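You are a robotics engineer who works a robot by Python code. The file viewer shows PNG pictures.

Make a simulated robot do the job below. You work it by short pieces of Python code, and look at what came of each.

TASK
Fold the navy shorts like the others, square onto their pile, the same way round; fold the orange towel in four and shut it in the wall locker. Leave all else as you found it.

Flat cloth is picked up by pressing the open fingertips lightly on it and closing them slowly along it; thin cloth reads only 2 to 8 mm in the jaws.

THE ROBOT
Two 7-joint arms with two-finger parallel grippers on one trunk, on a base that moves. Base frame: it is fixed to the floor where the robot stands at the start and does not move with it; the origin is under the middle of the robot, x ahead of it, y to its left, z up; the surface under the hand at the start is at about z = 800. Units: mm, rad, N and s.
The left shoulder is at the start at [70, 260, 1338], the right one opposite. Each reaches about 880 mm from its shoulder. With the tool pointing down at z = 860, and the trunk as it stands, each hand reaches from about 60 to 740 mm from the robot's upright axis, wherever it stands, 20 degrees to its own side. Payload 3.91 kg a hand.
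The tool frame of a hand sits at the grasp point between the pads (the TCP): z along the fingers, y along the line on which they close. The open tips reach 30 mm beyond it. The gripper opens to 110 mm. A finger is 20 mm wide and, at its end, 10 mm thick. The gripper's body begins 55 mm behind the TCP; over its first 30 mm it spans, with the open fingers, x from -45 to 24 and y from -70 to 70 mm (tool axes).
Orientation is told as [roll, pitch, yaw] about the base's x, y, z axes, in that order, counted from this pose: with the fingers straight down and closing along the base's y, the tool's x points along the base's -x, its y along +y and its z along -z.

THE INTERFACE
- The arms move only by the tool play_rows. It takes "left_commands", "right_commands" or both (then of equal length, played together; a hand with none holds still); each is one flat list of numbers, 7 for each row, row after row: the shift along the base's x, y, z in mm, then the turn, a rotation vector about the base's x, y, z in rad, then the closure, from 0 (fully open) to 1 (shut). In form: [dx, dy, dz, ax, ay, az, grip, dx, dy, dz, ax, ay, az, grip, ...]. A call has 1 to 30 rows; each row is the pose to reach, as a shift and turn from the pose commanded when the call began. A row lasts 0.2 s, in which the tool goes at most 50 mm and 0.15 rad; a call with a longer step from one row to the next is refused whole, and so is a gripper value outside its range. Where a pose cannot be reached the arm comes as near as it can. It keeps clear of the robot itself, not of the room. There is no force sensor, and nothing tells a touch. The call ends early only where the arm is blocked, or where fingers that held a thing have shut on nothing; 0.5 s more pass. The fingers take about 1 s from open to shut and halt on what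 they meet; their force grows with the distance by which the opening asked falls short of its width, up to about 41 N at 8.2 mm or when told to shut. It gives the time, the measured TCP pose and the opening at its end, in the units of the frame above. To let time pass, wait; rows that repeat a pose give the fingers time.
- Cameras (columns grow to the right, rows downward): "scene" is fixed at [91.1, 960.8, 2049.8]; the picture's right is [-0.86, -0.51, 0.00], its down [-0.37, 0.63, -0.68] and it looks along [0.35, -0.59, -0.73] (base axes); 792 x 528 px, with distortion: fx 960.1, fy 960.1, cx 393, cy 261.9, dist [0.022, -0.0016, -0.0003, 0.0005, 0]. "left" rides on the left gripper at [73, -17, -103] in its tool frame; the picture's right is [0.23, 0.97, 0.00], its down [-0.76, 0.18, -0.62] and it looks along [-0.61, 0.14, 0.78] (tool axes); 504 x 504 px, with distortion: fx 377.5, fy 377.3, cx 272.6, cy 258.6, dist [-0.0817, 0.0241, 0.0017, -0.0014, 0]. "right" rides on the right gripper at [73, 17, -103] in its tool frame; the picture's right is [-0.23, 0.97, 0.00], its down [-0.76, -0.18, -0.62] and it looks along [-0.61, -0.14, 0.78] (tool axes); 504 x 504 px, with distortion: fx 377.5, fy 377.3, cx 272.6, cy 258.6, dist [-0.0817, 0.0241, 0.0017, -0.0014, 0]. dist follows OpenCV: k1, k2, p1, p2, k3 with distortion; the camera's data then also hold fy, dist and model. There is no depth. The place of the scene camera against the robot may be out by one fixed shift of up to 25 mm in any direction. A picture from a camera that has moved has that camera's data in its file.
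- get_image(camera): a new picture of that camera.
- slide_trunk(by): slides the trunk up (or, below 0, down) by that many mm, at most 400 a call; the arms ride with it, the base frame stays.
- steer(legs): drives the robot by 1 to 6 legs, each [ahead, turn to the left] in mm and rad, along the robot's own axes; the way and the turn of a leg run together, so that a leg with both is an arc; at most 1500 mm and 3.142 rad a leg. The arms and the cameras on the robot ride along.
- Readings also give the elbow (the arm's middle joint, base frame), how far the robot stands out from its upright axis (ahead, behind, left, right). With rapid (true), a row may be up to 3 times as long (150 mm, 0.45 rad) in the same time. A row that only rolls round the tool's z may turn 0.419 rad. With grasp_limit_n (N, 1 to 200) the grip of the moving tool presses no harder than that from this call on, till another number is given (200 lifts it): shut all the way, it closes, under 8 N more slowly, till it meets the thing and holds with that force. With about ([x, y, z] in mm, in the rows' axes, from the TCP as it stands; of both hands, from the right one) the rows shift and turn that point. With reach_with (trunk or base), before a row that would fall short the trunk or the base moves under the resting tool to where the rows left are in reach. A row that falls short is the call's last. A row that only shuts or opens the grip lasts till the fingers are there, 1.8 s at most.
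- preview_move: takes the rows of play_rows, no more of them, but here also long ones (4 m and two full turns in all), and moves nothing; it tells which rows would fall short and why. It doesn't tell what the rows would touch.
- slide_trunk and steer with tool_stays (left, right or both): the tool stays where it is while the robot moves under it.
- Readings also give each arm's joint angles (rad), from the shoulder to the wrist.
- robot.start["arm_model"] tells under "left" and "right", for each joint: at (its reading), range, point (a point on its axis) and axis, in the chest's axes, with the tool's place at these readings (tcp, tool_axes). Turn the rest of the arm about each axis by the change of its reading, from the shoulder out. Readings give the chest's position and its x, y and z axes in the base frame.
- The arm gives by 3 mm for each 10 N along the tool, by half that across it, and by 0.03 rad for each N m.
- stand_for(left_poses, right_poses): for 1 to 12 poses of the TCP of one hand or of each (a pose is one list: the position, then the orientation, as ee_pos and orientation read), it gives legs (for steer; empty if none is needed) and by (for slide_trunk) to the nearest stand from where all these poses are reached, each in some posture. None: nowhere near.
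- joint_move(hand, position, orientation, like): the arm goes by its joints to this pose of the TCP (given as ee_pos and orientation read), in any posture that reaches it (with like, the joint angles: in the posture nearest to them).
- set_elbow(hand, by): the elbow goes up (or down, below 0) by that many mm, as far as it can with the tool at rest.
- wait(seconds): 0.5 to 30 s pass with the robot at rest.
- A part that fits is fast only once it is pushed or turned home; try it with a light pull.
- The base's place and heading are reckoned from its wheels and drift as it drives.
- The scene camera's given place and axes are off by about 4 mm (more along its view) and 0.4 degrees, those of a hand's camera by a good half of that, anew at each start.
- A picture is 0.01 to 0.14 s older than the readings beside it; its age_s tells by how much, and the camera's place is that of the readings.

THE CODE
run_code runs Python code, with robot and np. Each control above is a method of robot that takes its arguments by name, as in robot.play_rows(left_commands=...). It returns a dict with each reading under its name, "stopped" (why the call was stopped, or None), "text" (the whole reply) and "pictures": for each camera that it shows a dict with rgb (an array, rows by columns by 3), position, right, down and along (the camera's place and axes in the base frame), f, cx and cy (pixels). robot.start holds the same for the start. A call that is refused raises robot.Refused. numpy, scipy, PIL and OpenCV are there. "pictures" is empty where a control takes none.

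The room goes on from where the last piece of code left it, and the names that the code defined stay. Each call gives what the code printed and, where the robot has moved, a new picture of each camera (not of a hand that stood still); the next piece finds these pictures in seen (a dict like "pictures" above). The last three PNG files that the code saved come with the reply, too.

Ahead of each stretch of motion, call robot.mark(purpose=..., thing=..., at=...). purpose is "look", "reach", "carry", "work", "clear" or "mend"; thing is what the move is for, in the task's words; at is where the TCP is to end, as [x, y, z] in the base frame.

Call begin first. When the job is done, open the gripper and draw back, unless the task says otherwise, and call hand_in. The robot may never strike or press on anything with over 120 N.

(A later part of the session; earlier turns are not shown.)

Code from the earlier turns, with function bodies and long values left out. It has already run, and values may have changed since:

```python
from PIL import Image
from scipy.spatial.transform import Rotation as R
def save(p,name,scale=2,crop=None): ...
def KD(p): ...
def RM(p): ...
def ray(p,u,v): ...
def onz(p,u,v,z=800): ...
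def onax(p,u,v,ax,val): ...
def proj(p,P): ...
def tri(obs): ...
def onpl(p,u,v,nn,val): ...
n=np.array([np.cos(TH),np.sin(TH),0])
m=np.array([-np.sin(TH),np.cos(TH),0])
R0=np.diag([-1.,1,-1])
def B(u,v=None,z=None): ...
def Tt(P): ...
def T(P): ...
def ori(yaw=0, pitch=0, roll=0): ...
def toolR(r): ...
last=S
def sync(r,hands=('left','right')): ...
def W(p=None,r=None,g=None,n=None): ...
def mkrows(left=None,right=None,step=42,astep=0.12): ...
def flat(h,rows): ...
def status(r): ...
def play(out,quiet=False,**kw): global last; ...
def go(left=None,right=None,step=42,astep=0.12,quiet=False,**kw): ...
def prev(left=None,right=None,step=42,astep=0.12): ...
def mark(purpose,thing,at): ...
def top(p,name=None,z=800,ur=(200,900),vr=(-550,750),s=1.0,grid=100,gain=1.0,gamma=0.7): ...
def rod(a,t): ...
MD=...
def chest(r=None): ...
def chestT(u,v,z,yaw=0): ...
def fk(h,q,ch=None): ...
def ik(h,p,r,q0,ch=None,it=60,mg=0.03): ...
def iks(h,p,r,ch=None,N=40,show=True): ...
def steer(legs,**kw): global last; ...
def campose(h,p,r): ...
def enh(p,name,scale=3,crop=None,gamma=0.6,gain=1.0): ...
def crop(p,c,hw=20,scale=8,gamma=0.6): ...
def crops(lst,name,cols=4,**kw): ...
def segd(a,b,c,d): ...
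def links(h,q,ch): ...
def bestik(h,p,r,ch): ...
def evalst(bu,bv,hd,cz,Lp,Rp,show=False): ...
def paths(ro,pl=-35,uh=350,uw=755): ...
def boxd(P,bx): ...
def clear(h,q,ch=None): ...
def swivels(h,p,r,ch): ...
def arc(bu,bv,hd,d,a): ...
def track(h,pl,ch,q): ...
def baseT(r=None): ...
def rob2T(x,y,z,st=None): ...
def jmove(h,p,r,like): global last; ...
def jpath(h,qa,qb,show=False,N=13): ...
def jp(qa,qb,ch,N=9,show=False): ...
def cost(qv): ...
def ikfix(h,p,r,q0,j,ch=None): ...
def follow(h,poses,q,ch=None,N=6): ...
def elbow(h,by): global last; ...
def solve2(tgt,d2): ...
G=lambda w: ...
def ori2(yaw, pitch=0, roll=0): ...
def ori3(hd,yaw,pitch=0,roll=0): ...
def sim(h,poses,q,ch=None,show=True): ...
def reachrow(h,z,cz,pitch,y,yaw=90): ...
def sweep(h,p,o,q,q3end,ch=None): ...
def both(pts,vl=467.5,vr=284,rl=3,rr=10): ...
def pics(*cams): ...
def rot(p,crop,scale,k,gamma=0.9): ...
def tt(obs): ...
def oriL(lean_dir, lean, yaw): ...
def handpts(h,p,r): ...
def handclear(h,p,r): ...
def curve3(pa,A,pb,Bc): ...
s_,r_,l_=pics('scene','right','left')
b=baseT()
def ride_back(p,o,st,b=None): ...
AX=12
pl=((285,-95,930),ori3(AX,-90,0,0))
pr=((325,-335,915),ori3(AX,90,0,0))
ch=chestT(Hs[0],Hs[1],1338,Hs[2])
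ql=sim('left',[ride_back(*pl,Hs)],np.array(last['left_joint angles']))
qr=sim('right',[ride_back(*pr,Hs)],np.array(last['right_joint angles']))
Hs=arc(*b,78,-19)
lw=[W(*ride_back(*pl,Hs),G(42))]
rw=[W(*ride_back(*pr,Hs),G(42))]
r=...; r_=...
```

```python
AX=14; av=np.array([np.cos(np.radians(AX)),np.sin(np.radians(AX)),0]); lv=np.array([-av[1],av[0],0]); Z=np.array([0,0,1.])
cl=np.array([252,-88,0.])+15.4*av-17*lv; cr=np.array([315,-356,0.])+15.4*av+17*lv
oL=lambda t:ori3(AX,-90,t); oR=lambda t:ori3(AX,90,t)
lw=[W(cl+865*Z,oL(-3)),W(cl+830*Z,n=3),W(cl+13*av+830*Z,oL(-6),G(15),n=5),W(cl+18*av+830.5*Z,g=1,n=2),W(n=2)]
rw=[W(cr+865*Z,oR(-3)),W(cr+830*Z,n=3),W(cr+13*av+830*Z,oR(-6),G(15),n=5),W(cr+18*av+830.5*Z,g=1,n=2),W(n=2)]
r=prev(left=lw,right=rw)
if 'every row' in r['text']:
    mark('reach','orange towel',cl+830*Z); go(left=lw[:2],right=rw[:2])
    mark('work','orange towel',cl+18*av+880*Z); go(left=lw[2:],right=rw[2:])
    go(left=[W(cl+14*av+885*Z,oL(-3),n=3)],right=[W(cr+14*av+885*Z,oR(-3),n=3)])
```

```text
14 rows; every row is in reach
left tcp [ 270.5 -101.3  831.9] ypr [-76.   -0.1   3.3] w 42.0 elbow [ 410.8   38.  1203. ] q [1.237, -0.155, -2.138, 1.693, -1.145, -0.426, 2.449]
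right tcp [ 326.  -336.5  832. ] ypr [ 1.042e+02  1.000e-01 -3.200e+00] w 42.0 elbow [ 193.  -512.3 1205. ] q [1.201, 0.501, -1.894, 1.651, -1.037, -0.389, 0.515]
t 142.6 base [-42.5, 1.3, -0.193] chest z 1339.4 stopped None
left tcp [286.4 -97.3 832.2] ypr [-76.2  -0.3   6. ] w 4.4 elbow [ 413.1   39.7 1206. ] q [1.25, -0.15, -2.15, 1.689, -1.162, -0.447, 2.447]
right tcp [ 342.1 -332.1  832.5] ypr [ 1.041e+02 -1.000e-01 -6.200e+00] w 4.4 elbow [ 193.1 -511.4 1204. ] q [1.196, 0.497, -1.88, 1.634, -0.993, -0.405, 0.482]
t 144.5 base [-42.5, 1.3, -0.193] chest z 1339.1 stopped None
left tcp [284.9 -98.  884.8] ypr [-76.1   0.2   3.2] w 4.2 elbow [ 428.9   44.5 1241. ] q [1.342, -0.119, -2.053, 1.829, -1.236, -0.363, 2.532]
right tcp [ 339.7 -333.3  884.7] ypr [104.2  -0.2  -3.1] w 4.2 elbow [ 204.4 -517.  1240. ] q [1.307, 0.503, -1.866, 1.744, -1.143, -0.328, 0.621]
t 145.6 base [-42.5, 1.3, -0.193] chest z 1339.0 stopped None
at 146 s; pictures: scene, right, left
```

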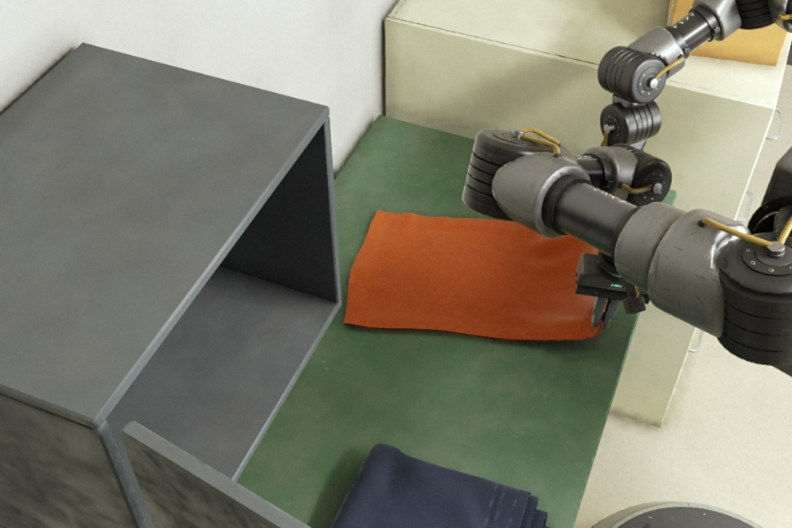

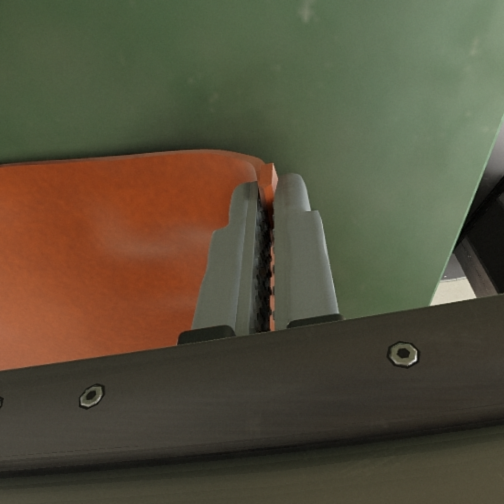

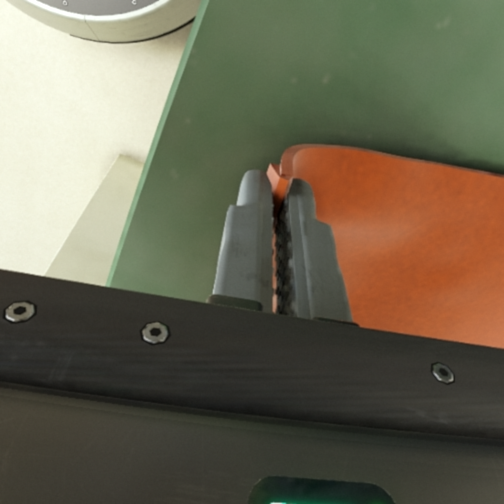

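```python
AX=12; av=np.array([np.cos(np.radians(AX)),np.sin(np.radians(AX)),0]); lv=np.array([-av[1],av[0],0])
def pair(c,z,t=0,half=122.5,tr=None):
    c=np.array([c[0],c[1],0.]); return W(c+half*lv+z*Z,oL(t)),W(c-half*lv+z*Z,oR(t if tr is None else tr))
def pairs(L): 
    x=[pair(*a) for a in L]; return [a for a,b in x],[b for a,b in x]
lw,rw=pairs([((295,-213),980,0),((285,-208),1090,2)])
r=prev(left=lw,right=rw,step=30)
if 'every row' in r['text']:
    mark('work','orange towel',(260,-88,1090)); go(left=lw,right=rw,step=30)
    s_,l_,r_=pics('scene','left','right')
    top(s_,'a.png',z=805,ur=(220,780),vr=(-450,150),s=1.7,grid=50,gamma=0.9)
```

```text
8 rows; every row is in reach
left tcp [ 260.2  -88.6 1089.9] ypr [-78.1   0.1  -2. ] w 4.2 elbow [ 438.    58.3 1431. ] q [1.836, -0.07, -1.773, 2.243, -1.203, 0.084, 2.843]
right tcp [ 311.2 -329.1 1089.5] ypr [ 1.021e+02 -1.000e-01  2.000e+00] w 4.2 elbow [ 204.3 -518.  1435. ] q [1.887, 0.503, -1.979, 2.131, -1.23, 0.134, 1.042]
t 148.1 base [-42.5, 1.3, -0.193] chest z 1338.7 stopped None
at 149 s; pictures: scene, right, left, a.png
```

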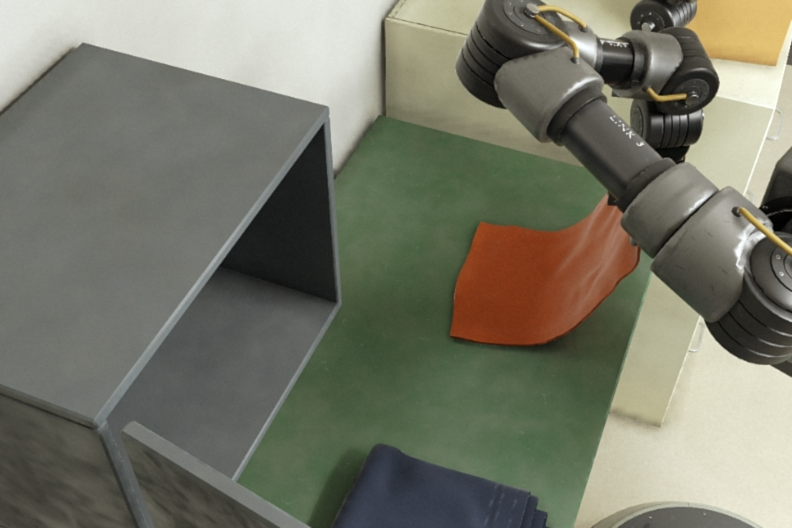

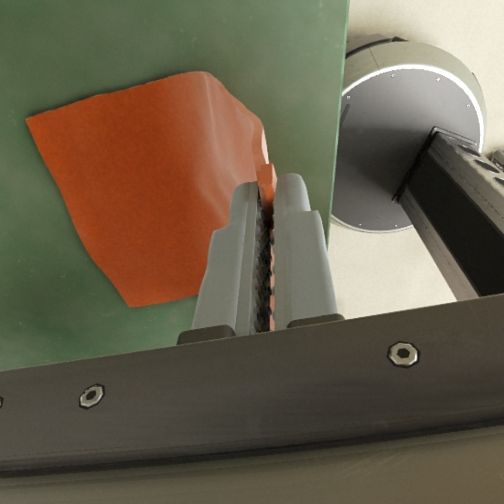

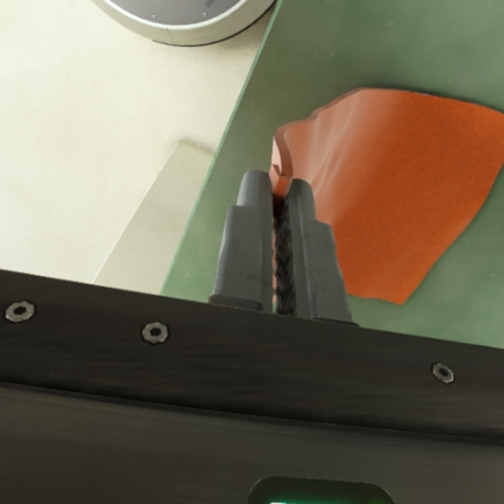

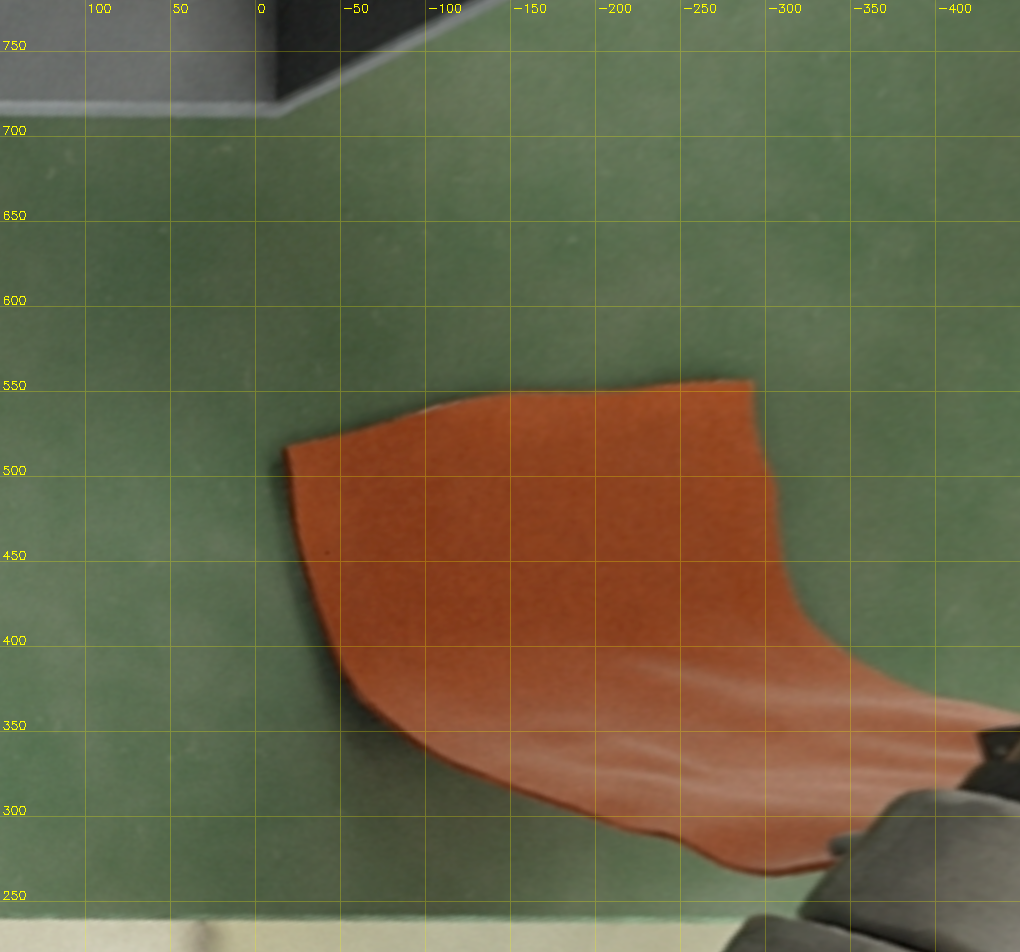

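```python
print('far right',T(onz(r_,25,118,804)),T(onz(l_,403,305,804)),'far left',T(onz(r_,129,307,804)))
print('scene',T(onz(s_,480,221,804)),T(onz(s_,450,335,804)))
```

```text
far right [ 554.5 -292.1  804. ] [ 553.6 -294.8  804. ] far left [514.8 -17.6 804. ]
scene [ 557.3 -294.1  804. ] [517.2 -20.3 804. ]
at 149 s; pictures: none, as the robot has not moved
```

```python
AX=8; av=np.array([np.cos(np.radians(AX)),np.sin(np.radians(AX)),0]); lv=np.array([-av[1],av[0],0])
lw,rw=pairs([((312,-190),1045,2),((400,-175),968,4),((480,-163),880,3,122,-2),((503,-160),848,3,122,-4)])
r=prev(left=lw,right=rw,step=28)
if 'every row' in r['text']:
    mark('work','orange towel',(486,-39,848)); go(left=lw,right=rw,step=28); print(clear('left',last['left_joint angles']))
    s_,l_,r_=pics('scene','left','right')
    a=top(l_,z=807,ur=(380,600),vr=(-150,50),s=3.4,grid=20,gamma=0.9); c=top(r_,z=807,ur=(380,600),vr=(-360,-160),s=3.4,grid=20,gamma=0.9)
    Image.fromarray(np.hstack([a,c])).save('a.png')
```

```text
15 rows; every row is in reach
left tcp [487.2 -39.2 847.6] ypr [-81.8   0.2  -3.3] w 4.2 elbow [ 474.1  146.  1258. ] q [1.398, 0.168, -2.178, 1.356, -0.911, 0.016, 1.705]
right tcp [ 520.7 -280.7  848. ] ypr [98.2 -0.1 -3.7] w 4.2 elbow [ 300.6 -328.9 1234. ] q [1.335, -0.075, -2.224, 0.735, -0.888, 0.244, 0.517]
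t 152.3 base [-42.5, 1.3, -0.193] chest z 1340.0 stopped None
(128, 480)
at 152 s; pictures: scene, right, left, a.png
```

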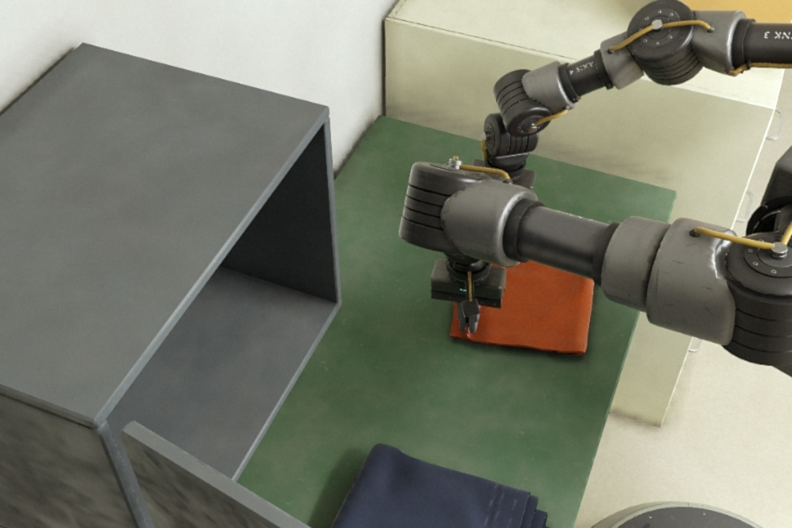

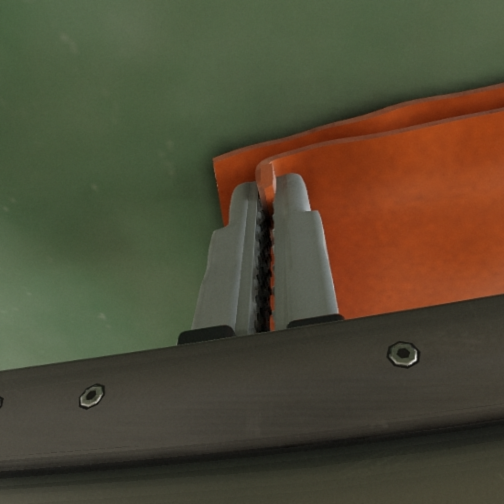

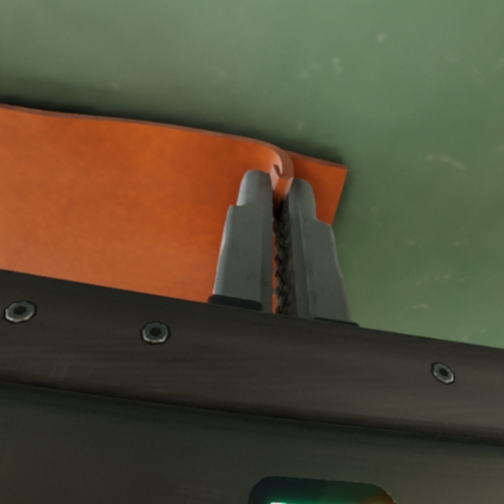

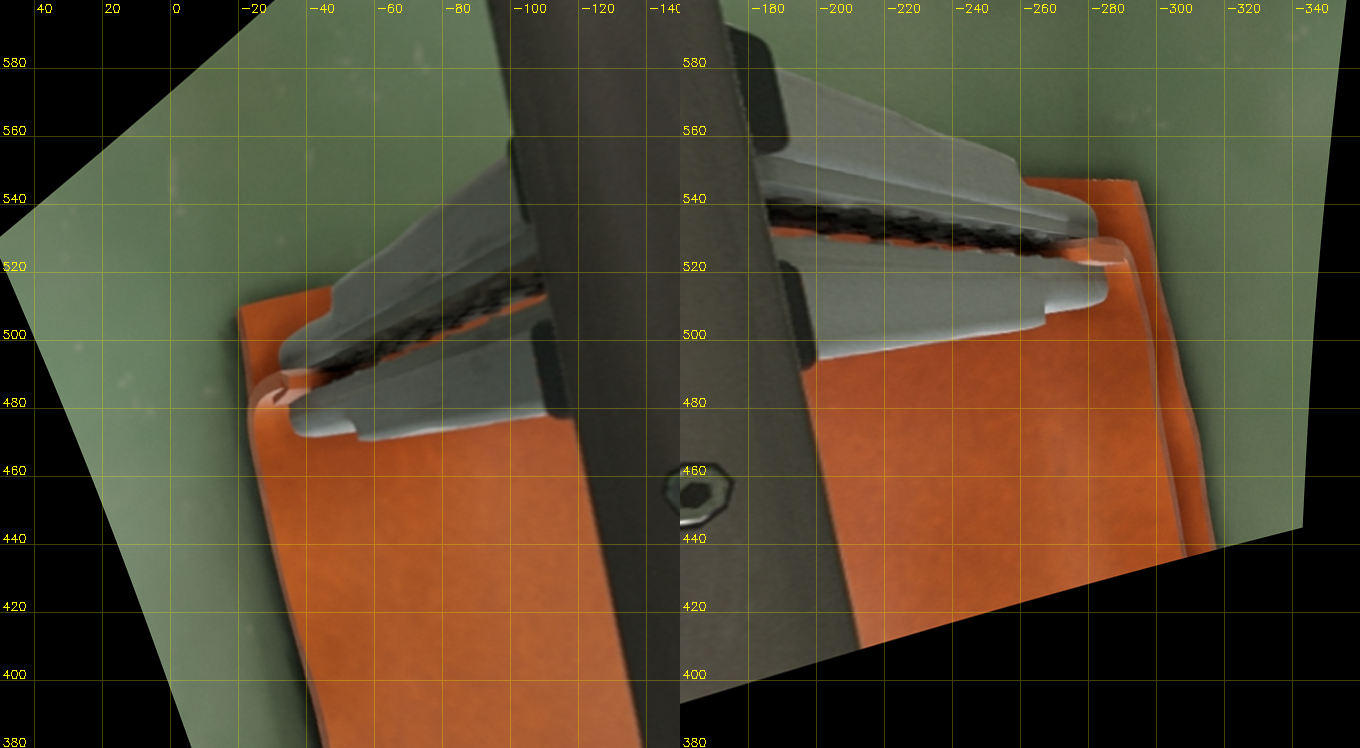

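```python
c0=np.array([501,-163.5])
lw,rw=pairs([(c0,841,3,122,-3),(c0+22*av[:2],843,2,122,-4),(c0+20*av[:2],900,0,122,-6)])
for w in (lw,rw): w[0]['n']=2; w[1]['g']=G(46); w[1]['n']=4; w[2]['n']=3
r=prev(left=lw,right=rw,step=28)
if 'every row' in r['text']:
    mark('clear','orange towel',(505,-39,900)); go(left=lw,right=rw,step=28); print(clear('left',last['left_joint angles']))
    s_,l_,r_=pics('scene','left','right')
    a=top(l_,z=808,ur=(260,600),vr=(-380,20),s=1.9,grid=50,gamma=0.9); c=top(r_,z=808,ur=(260,600),vr=(-380,20),s=1.9,grid=50,gamma=0.9)
    Image.fromarray(np.hstack([a,c])).save('a.png')
    top(s_,'b.png',z=808,ur=(260,600),vr=(-380,20),s=1.9,grid=50,gamma=0.9)
```

```text
9 rows; every row is in reach
left tcp [504.8 -40.1 900.1] ypr [-81.8   0.    0.1] w 46.4 elbow [ 482.2  152.9 1299. ] q [1.508, 0.194, -2.154, 1.464, -0.974, -0.003, 1.765]
right tcp [ 538.5 -281.9  899.4] ypr [98.1  0.1 -6.1] w 45.6 elbow [ 304.8 -348.7 1265. ] q [1.414, -0.023, -2.087, 0.831, -0.981, 0.162, 0.49]
t 154.8 base [-42.5, 1.3, -0.193] chest z 1339.2 stopped None
(117, 481)
at 155 s; pictures: scene, right, left, a.png, b.png
```

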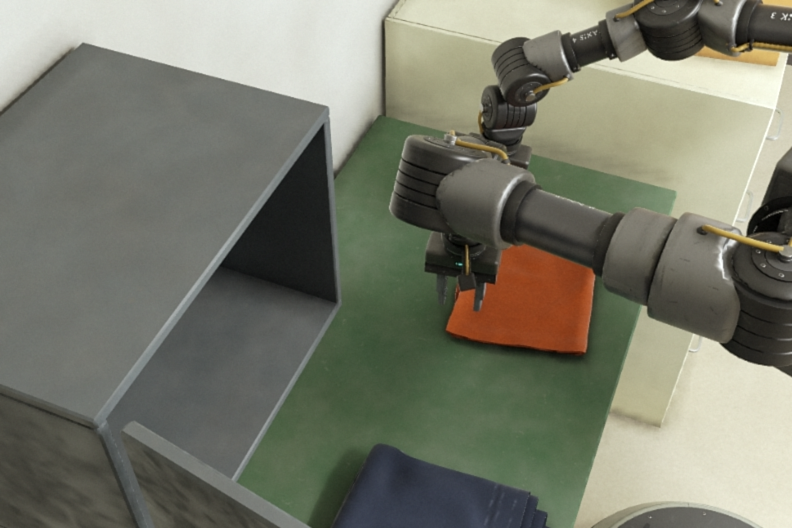

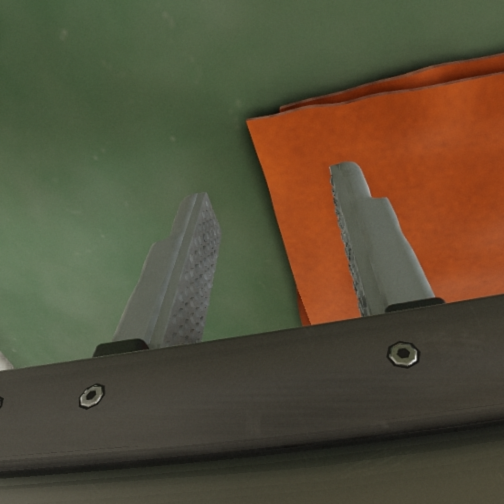

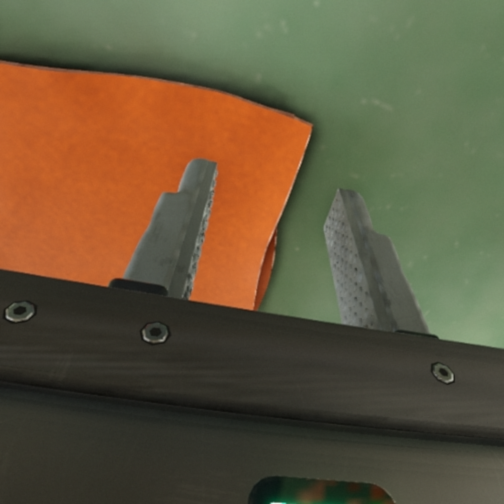

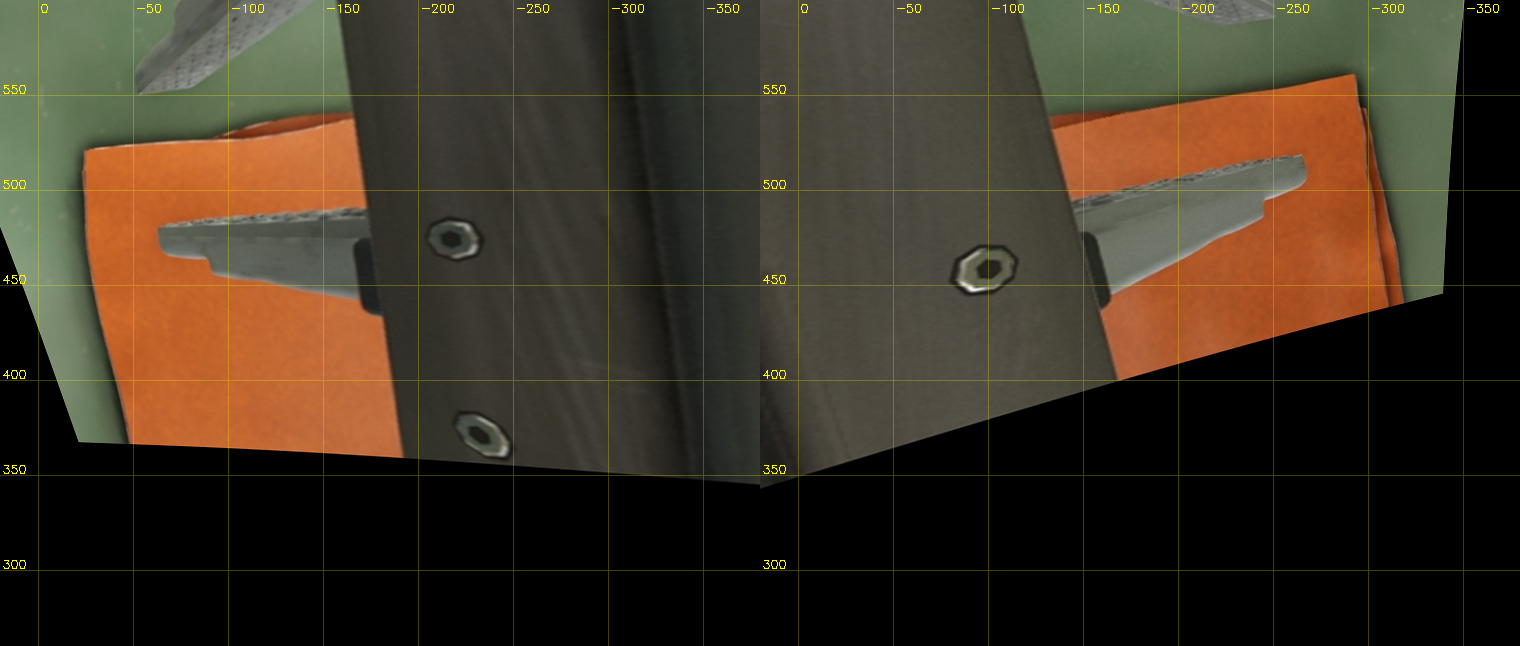

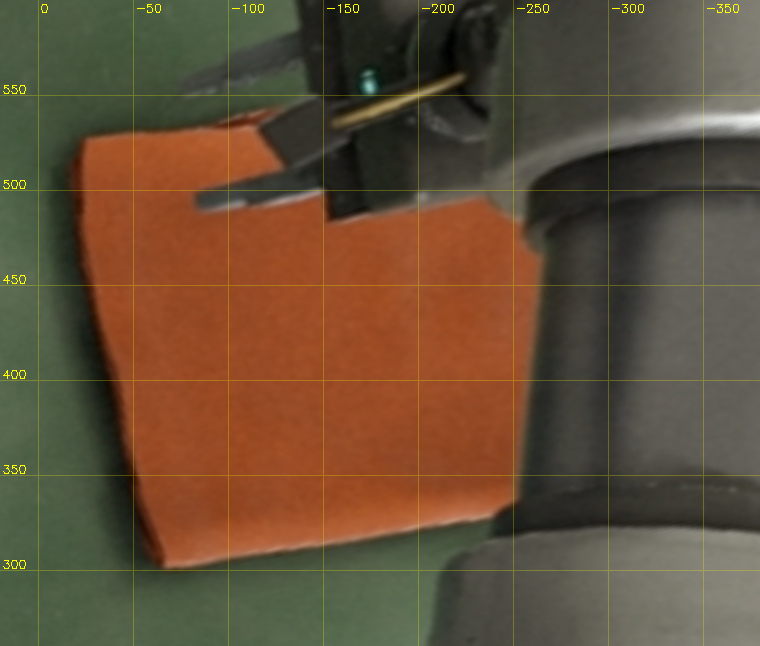

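```python
AX=9.5; av=np.array([np.cos(np.radians(AX)),np.sin(np.radians(AX)),0]); lv=np.array([-av[1],av[0],0])
ql=np.array(last['left_joint angles']); qr=np.array(last['right_joint angles']); b=baseT()
def f2(tl,tr):
    far0=np.array([522,-282,0.]); near0=np.array([366,-312,0.])
    Lp=[(far0+s*lv+z*Z,ori3(AX,-180,tl)) for s,z in ((0,832),(120,935),(225,845))]
    Rp=[(near0+s*lv+z*Z,ori3(AX,0,tr,ro)) for s,z,ro in ((0,832,0),(120,935,0),(225,845,0))]
    return Lp,Rp
for d,a in ((40,-8),(50,-12),(70,-8),(30,-14)):
  st=arc(*b,d,a); ch=chestT(st[0],st[1],1338,st[2])
  for tl,tr in ((-10,-10),(-15,-8)):
    Lp,Rp=f2(tl,tr); q1,q2=ql,qr; print(d,a,np.round(st),tl,tr)
    for (p1,o1),(p2,o2) in zip(Lp,Rp):
        q1,e1=follow('left',[(p1,o1)],q1,ch); q2,e2=follow('right',[(p2,o2)],q2,ch)
        dd=min(segd(*x,*y) for x in links('left',q1,ch) for y in links('right',q2,ch))
        print('   ',np.round(q1,2),round(e1),clear('left',q1,ch)[0],'|',np.round(q2,2),round(e2),'d',round(dd))
```

```text
40 -8 [ -5.  -8. -27.] -10 -10
    [ 1.31 -0.37 -2.54  0.65 -0.84  0.3   0.39] 5 336 | [ 1.08  0.33 -1.7   1.57 -1.1  -0.55  2.05] 0 d 130
    [ 1.66  0.01 -2.3   1.59 -0.94 -0.06  0.65] 0 239 | [ 1.26  0.06 -1.71  1.87 -1.43 -0.5   2.71] 0 d 129
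    [ 1.5   0.17 -2.44  1.74 -0.81 -0.34  0.61] 0 183 | [ 1.06 -0.18 -1.85  1.57 -1.3  -0.66  2.65] 0 d 136
40 -8 [ -5.  -8. -27.] -15 -8
    [ 1.33 -0.37 -2.54  0.74 -0.85  0.18  0.45] 10 336 | [ 1.09  0.3  -1.7   1.54 -1.14 -0.52  2.07] 0 d 112
    [ 1.68 -0.05 -2.35  1.62 -0.96 -0.12  0.73] 0 254 | [ 1.27  0.05 -1.72  1.84 -1.43 -0.46  2.71] 0 d 103
    [ 1.5   0.1  -2.49  1.76 -0.84 -0.42  0.71] 0 205 | [ 1.07 -0.19 -1.85  1.55 -1.31 -0.61  2.65] 0 d 111
50 -12 [  3. -14. -31.] -10 -10
    [ 1.39 -0.27 -2.54  0.89 -0.79  0.21  0.54] 0 323 | [ 1.08  0.25 -1.7   1.53 -1.11 -0.54  2.02] 0 d 135
    [ 1.72  0.05 -2.4   1.72 -0.86 -0.09  0.77] 0 249 | [ 1.26 -0.01 -1.72  1.83 -1.43 -0.5   2.68] 0 d 131
    [ 1.53  0.2  -2.54  1.84 -0.74 -0.39  0.71] 0 204 | [ 1.05 -0.24 -1.86  1.53 -1.3  -0.65  2.61] 0 d 138
50 -12 [  3. -14. -31.] -15 -8
    [ 1.38 -0.3  -2.54  0.9  -0.85  0.13  0.56] 0 328 | [ 1.09  0.23 -1.71  1.5  -1.15 -0.51  2.04] 0 d 109
    [ 1.71  0.01 -2.4   1.74 -0.93 -0.17  0.83] 0 261 | [ 1.27 -0.02 -1.72  1.8  -1.44 -0.45  2.67] 0 d 105
    [ 1.51  0.15 -2.54  1.85 -0.82 -0.48  0.8 ] 0 218 | [ 1.06 -0.26 -1.87  1.51 -1.3  -0.6   2.61] 0 d 113
70 -8 [ 22. -20. -27.] -10 -10
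    [ 1.37 -0.36 -2.54  0.86 -0.81  0.22  0.53] 0 317 | [ 1.06  0.35 -1.72  1.68 -1.12 -0.61  2.14] 0 d 129
    [ 1.71 -0.03 -2.37  1.71 -0.88 -0.09  0.78] 0 244 | [ 1.28  0.03 -1.77  1.97 -1.44 -0.52  2.85] 0 d 126
    [ 1.52  0.11 -2.52  1.83 -0.76 -0.39  0.72] 0 201 | [ 1.06 -0.21 -1.91  1.65 -1.32 -0.68  2.78] 0 d 132
70 -8 [ 22. -20. -27.] -15 -8
    [ 1.37 -0.37 -2.54  0.89 -0.85  0.12  0.56] 4 320 | [ 1.07  0.33 -1.72  1.65 -1.16 -0.57  2.15] 0 d 108
    [ 1.7  -0.08 -2.38  1.73 -0.94 -0.16  0.84] 0 256 | [ 1.29  0.03 -1.77  1.94 -1.44 -0.47  2.84] 0 d 101
    [ 1.51  0.06 -2.54  1.85 -0.83 -0.47  0.82] 0 216 | [ 1.07 -0.22 -1.91  1.62 -1.32 -0.63  2.78] 0 d 108
30 -14 [-15.  -6. -33.] -10 -10
    [ 1.37 -0.24 -2.54  0.83 -0.79  0.24  0.5 ] 0 331 | [ 1.1   0.18 -1.69  1.41 -1.1  -0.49  1.94] 0 d 136
    [ 1.71  0.1  -2.4   1.69 -0.86 -0.08  0.73] 0 249 | [ 1.24 -0.03 -1.66  1.72 -1.44 -0.49  2.54] 0 d 134
    [ 1.53  0.25 -2.53  1.81 -0.73 -0.37  0.67] 0 201 | [ 1.03 -0.26 -1.82  1.44 -1.28 -0.64  2.48] 0 d 142
30 -14 [-15.  -6. -33.] -15 -8
    [ 1.37 -0.26 -2.54  0.84 -0.84  0.15  0.52] 0 336 | [ 1.1   0.16 -1.7   1.38 -1.13 -0.47  1.95] 0 d 110
    [ 1.7   0.06 -2.4   1.71 -0.93 -0.16  0.79] 0 261 | [ 1.26 -0.05 -1.68  1.69 -1.43 -0.44  2.54] 0 d 108
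    [ 1.52  0.2  -2.54  1.82 -0.8  -0.45  0.76] 0 217 | [ 1.05 -0.28 -1.83  1.42 -1.29 -0.59  2.49] 0 d 117
at 155 s; pictures: none, as the robot has not moved
```

```python
s,l,r=pics('scene','left','right')
Image.fromarray(s['rgb']).save('s.png')
a=top(l,None,809,(230,650),(-420,60),1.4,50); b=top(r,None,809,(230,650),(-420,60),1.4,50)
Image.fromarray(np.hstack([a,b])).save('t.png')
top(s,'ts.png',809,(200,700),(-500,300),1.4,50)
status(last)
```

```text
left tcp [504.8 -40.1 900.1] ypr [-81.8   0.    0.1] w 46.4 elbow [ 482.2  152.9 1299. ] q [1.508, 0.194, -2.154, 1.464, -0.974, -0.003, 1.765]
right tcp [ 538.5 -281.9  899.4] ypr [98.1  0.1 -6.1] w 45.6 elbow [ 304.8 -348.7 1265. ] q [1.414, -0.023, -2.087, 0.831, -0.981, 0.162, 0.49]
t 154.8 base [-42.5, 1.3, -0.193] chest z 1339.2 stopped None
at 155 s; pictures: s.png, t.png, ts.png
```

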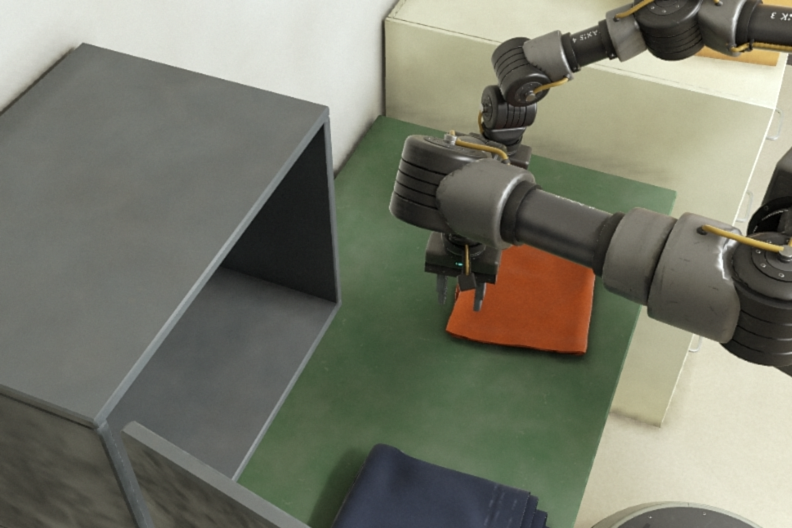

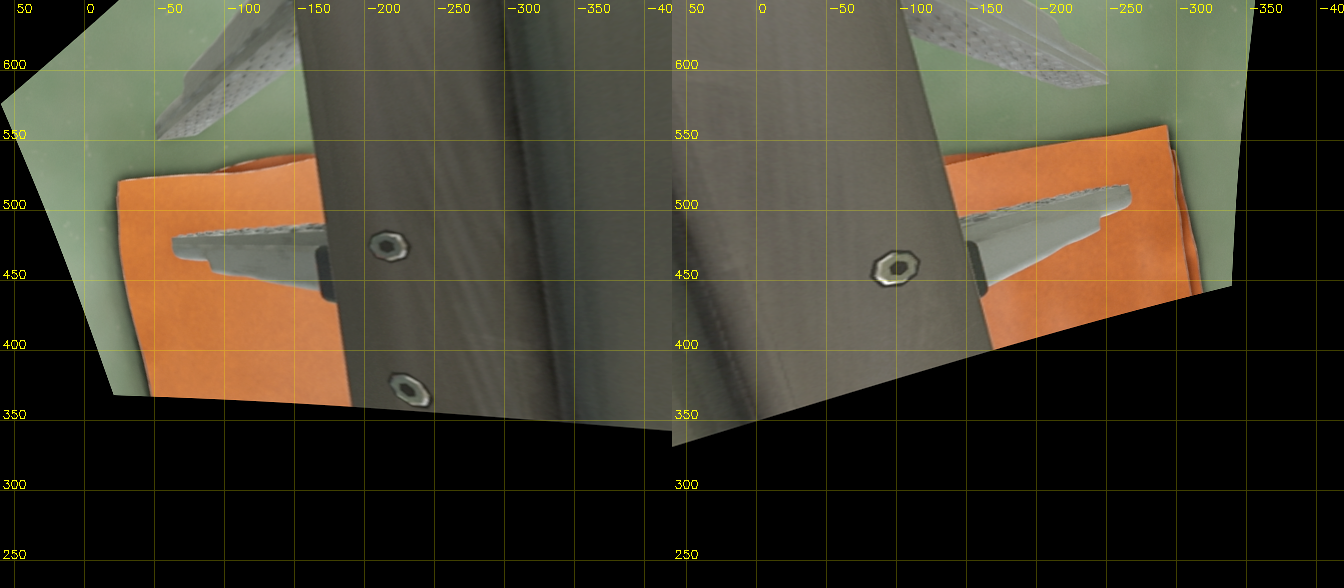

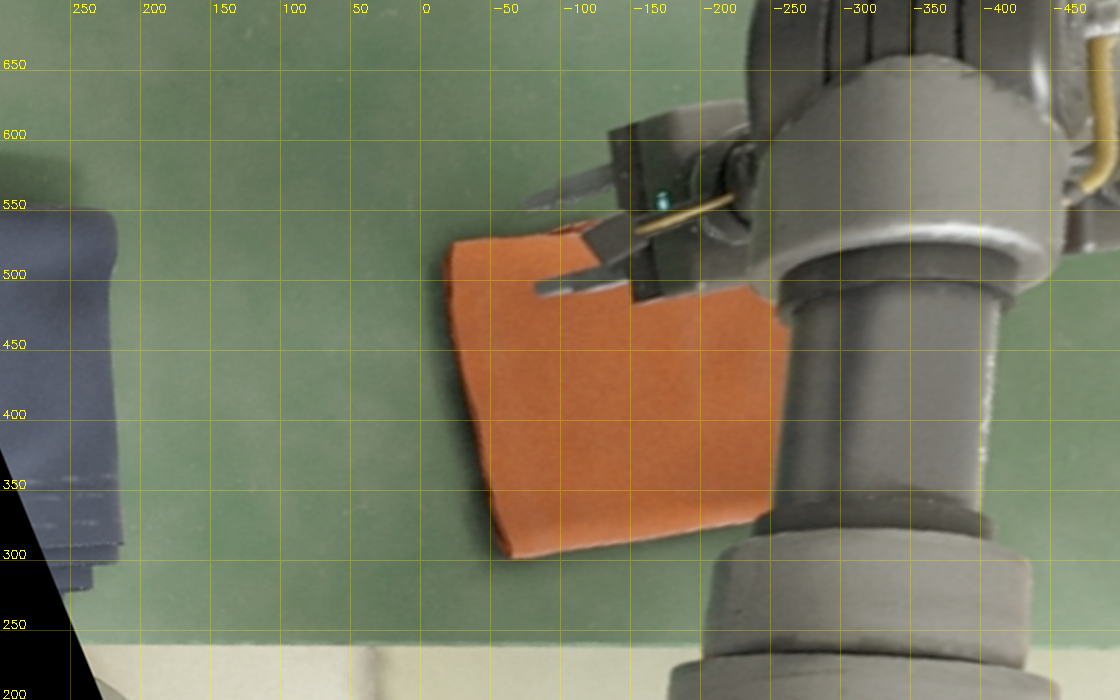

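```python
print(AX,av,lv,Z)
b0=baseT(); st=arc(*b0,50,-12); print(b0,st)
oL=ori3(9.5,-180,-10); oR=ori3(9.5,0,-10)
pL=np.array([522,-282,900.]); pR=np.array([366,-312,900.])
qL=np.array(last['left_joint angles']); qR=np.array(last['right_joint angles'])
hl=ride_back(pL,oL,st); hr=ride_back(pR,oR,st); print(hl[0],hr[0])
def armdist(qL,qR,ch=None):
    return round(min(segd(*a,*b) for a in links('left',qL,ch) for b in links('right',qR,ch)))
def sim2(L,Rr,qL,qR,ch=None,N=4):
    for (pl,ol),(pr,orr) in zip(L,Rr):
        a=fk('left',qL,ch); b=fk('right',qR,ch)
        pl0=Tt(a[0]); ol0=R.from_matrix(a[1]@R0); pr0=Tt(b[0]); or0=R.from_matrix(b[1]@R0); md=1e9;eL=eR=0
        for s in np.linspace(0,1,N+1)[1:]:
            qL,e=follow('left',[(pl0+s*(np.array(pl)-pl0),R.from_rotvec(s*(ol*ol0.inv()).as_rotvec())*ol0)],qL,ch,N=2); eL=max(eL,e)
            qR,e=follow('right',[(pr0+s*(np.array(pr)-pr0),R.from_rotvec(s*(orr*or0.inv()).as_rotvec())*or0)],qR,ch,N=2); eR=max(eR,e)
            md=min(md,armdist(qL,qR,ch))
        print('L',np.round(pl),np.round(qL,2),round(eL),np.round(T(fk('left',qL,ch)[2][3])),clear('left',qL,ch))
        print('R',np.round(pr),np.round(qR,2),round(eR),np.round(T(fk('right',qR,ch)[2][3])),'d',md)
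    return qL,qR
qL1,qR1=sim2([hl],[hr],qL,qR)
ch=chestT(st[0],st[1],1339,st[2]); print(chest()[0],chestT(b0[0],b0[1],1339,b0[2])[0])
print([np.round(MD[h]['lim'],2).tolist() for h in MD])
```

```text
9.5 [0.9862856  0.16504761 0.        ] [-0.16504761  0.9862856   0.        ] [0. 0. 1.]
(np.float64(-41.86616084095309), np.float64(7.427285940331485), np.float64(-19.365973475421825)) (np.float64(3.2308030274606026), np.float64(-13.95351570065536), np.float64(-31.36597347542183))
(np.float64(521.2966822807721), np.float64(-146.9035586754722), np.float64(899.9999999999999)) (np.float64(374.94300729083113), np.float64(-208.68221046505684), np.float64(899.9999999999999))
L [ 521. -147.  900.] [ 1.57 -0.24 -2.49  1.14 -0.81  0.21  0.64] 0 [ 422.   10. 1316.] (269, 481)
R [ 375. -209.  900.] [ 1.21  0.27 -1.69  1.72 -1.26 -0.49  2.24] 0 [ 248. -442. 1204.] d 130
[ -38.1    2.3 1339.2] [-4.250e+01  1.300e+00  1.339e+03]
[[[-1.15, 2.97], [-0.4, 2.57], [-2.57, 2.57], [0.03, 2.51], [-1.47, 1.47], [-2.01, 2.01], [-3.0, 3.0]], [[-1.15, 2.97], [-0.4, 2.57], [-2.57, 2.57], [0.03, 2.51], [-1.47, 1.47], [-2.01, 2.01], [-3.0, 3.0]]]
at 155 s; pictures: none, as the robot has not moved
```

```python
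def chT(st,z=1339):
    # chest is ~4.5 mm ahead of the base axis
    u,v,_=rob2T(4.5,0,0,st); return chestT(u,v,z,st[2])
ch=chT(st)
def path(p,h):
    yaw=-180 if h=='left' else 0
    return [(p+[0,0,-69],ori3(9.5,yaw,-10,4)),(p+[0,0,-69]+19*lv,ori3(9.5,yaw,-10,4)),(p+[0,0,5]+55*lv,ori3(9.5,yaw,-10,4)),(p+[0,0,35]+122*lv,ori3(9.5,yaw,-10,0)),(p+[0,0,5]+190*lv,ori3(9.5,yaw,-10,0)),(p+[0,0,-55]+228*lv,ori3(9.5,yaw,-10,0)),(p+[0,0,10]+245*lv,ori3(9.5,yaw,-10,0))]
sim2(path(pL,'left'),path(pR,'right'),qL1,qR1,ch)
# which finger is lower for roll +4 ?
for h,yaw in (('left',-180),('right',0)):
    Rm=toolR(ori3(9.5,yaw,-10,4))
    for sy in (-1,1):
        d=Rm@np.array([0,sy*25,30.]); print(h,np.round([d@n,d@m,d[2]],1))
```

```text
L [ 522. -282.  831.] [ 1.34 -0.32 -2.54  0.76 -0.89  0.29  0.47] 0 [ 422. -122. 1234.] (331, 528)
R [ 366. -312.  831.] [ 1.09  0.27 -1.72  1.54 -1.05 -0.47  1.99] 0 [ 174. -508. 1163.] d 131
L [ 519. -263.  831.] [ 1.38 -0.26 -2.49  0.91 -0.88  0.2   0.51] 0 [ 442. -110. 1246.] (319, 528)
R [ 363. -293.  831.] [ 1.08  0.24 -1.72  1.55 -1.07 -0.5   2.03] 0 [ 179. -498. 1158.] d 132
L [ 513. -228.  905.] [ 1.59 -0.11 -2.38  1.34 -0.94  0.09  0.65] 0 [ 489.  -78. 1324.] (289, 528)
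R [ 357. -258.  905.] [ 1.18  0.19 -1.66  1.76 -1.29 -0.49  2.34] 0 [ 207. -491. 1194.] d 131
L [ 502. -162.  935.] [ 1.69  0.08 -2.35  1.74 -0.91 -0.13  0.76] 0 [ 530.  -20. 1362.] (241, 528)
R [ 346. -192.  935.] [ 1.26 -0.02 -1.72  1.84 -1.44 -0.5   2.7 ] 0 [ 256. -428. 1217.] d 131
L [491. -95. 905.] [ 1.64  0.19 -2.42  1.9  -0.87 -0.3   0.77] 0 [ 550.   17. 1341.] (210, 528)
R [ 335. -125.  905.] [ 1.17 -0.18 -1.79  1.73 -1.43 -0.57  2.77] 0 [ 269. -365. 1191.] d 132
L [484. -57. 845.] [ 1.5   0.23 -2.49  1.85 -0.78 -0.43  0.69] 0 [ 554.   36. 1290.] (195, 528)
R [328. -87. 845.] [ 1.05 -0.26 -1.88  1.54 -1.29 -0.65  2.64] 0 [ 257. -327. 1152.] d 136
L [482. -40. 910.] [ 1.66  0.28 -2.47  2.06 -0.86 -0.42  0.79] 0 [ 563.   52. 1346.] (179, 528)
R [326. -70. 910.] [ 1.18 -0.33 -1.83  1.68 -1.44 -0.55  2.88] 0 [ 282. -311. 1199.] d 138
left [  0.4  27.5 -27.8]
left [  9.2 -21.6 -31.2]
right [  9.2 -21.6 -31.2]
right [  0.4  27.5 -27.8]
at 155 s; pictures: none, as the robot has not moved
```

```python
oL=ori3(9.5,-180,-10,3); oR=ori3(9.5,0,-10,3)
pL=np.array([520,-282,895.]); pR=np.array([364,-312,895.])
hl=ride_back(pL,oL,st); hr=ride_back(pR,oR,st)
L=[W(hl[0],hl[1],G(48))]; Rr=[W(hr[0],hr[1],G(48))]
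r=prev(L,Rr)
if 'every row' in r['text']:
    mark('reach','orange towel',pL)
    r=go(L,Rr)
    if not r['stopped']:
        r=steer([[50,float(np.radians(-12))]])
```

```text
12 rows; every row is in reach
left tcp [ 519.4 -147.9  894.4] ypr [-158.7   10.    -3.1] w 46.4 elbow [ 419.9   17.5 1273. ] q [1.436, -0.202, -2.197, 0.946, -1.112, 0.08, 0.377]
right tcp [ 373.3 -209.2  894.8] ypr [21.3 -9.9  3.1] w 48.6 elbow [ 240.4 -450.5 1199. ] q [1.19, 0.297, -1.67, 1.707, -1.222, -0.45, 2.18]
t 157.8 base [-42.5, 1.3, -0.193] chest z 1339.7 stopped None
left tcp [ 521.3 -282.4  894.3] ypr [-170.6   10.    -3.1] w 46.4 elbow [ 458.6  -98.3 1273. ] q [1.436, -0.201, -2.196, 0.946, -1.112, 0.08, 0.379]
right tcp [ 364.9 -312.2  894.4] ypr [ 9.4 -9.9  3.2] w 48.6 elbow [ 184.9 -519.2 1199. ] q [1.19, 0.297, -1.67, 1.707, -1.222, -0.45, 2.178]
t 159.4 base [8.1, -14.4, -0.402] chest z 1339.7 stopped None
base T [  5.9 -15.4   0. ] -31.340791393656033
at 159 s; pictures: scene, right, left
```

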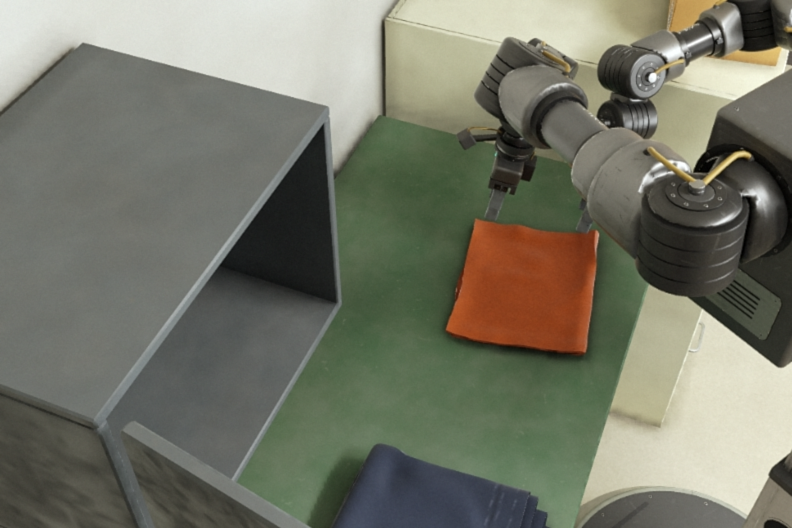

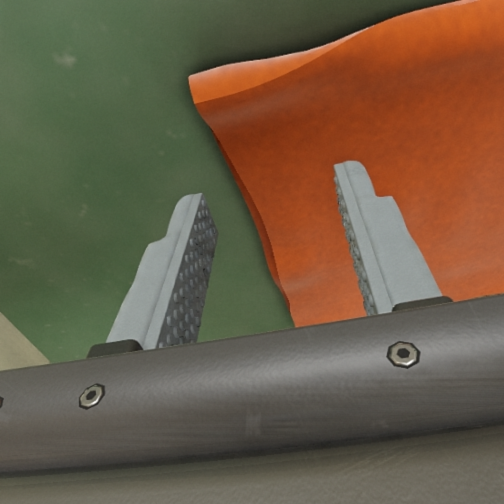

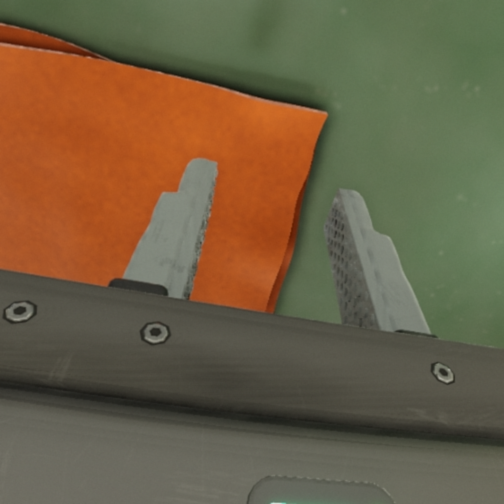

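```python
s,l,r=seen['scene'],seen['left'],seen['right']
a=top(l,None,809,(280,600),(-380,-180),2.6,20); b=top(r,None,809,(280,600),(-380,-180),2.6,20)
Image.fromarray(np.hstack([a,b])).save('t.png')
top(s,'ts.png',809,(250,620),(-400,30),2.4,50)
enh(r,'r.png',2,None,0.7)
```

```text
at 159 s; pictures: t.png, ts.png, r.png
```

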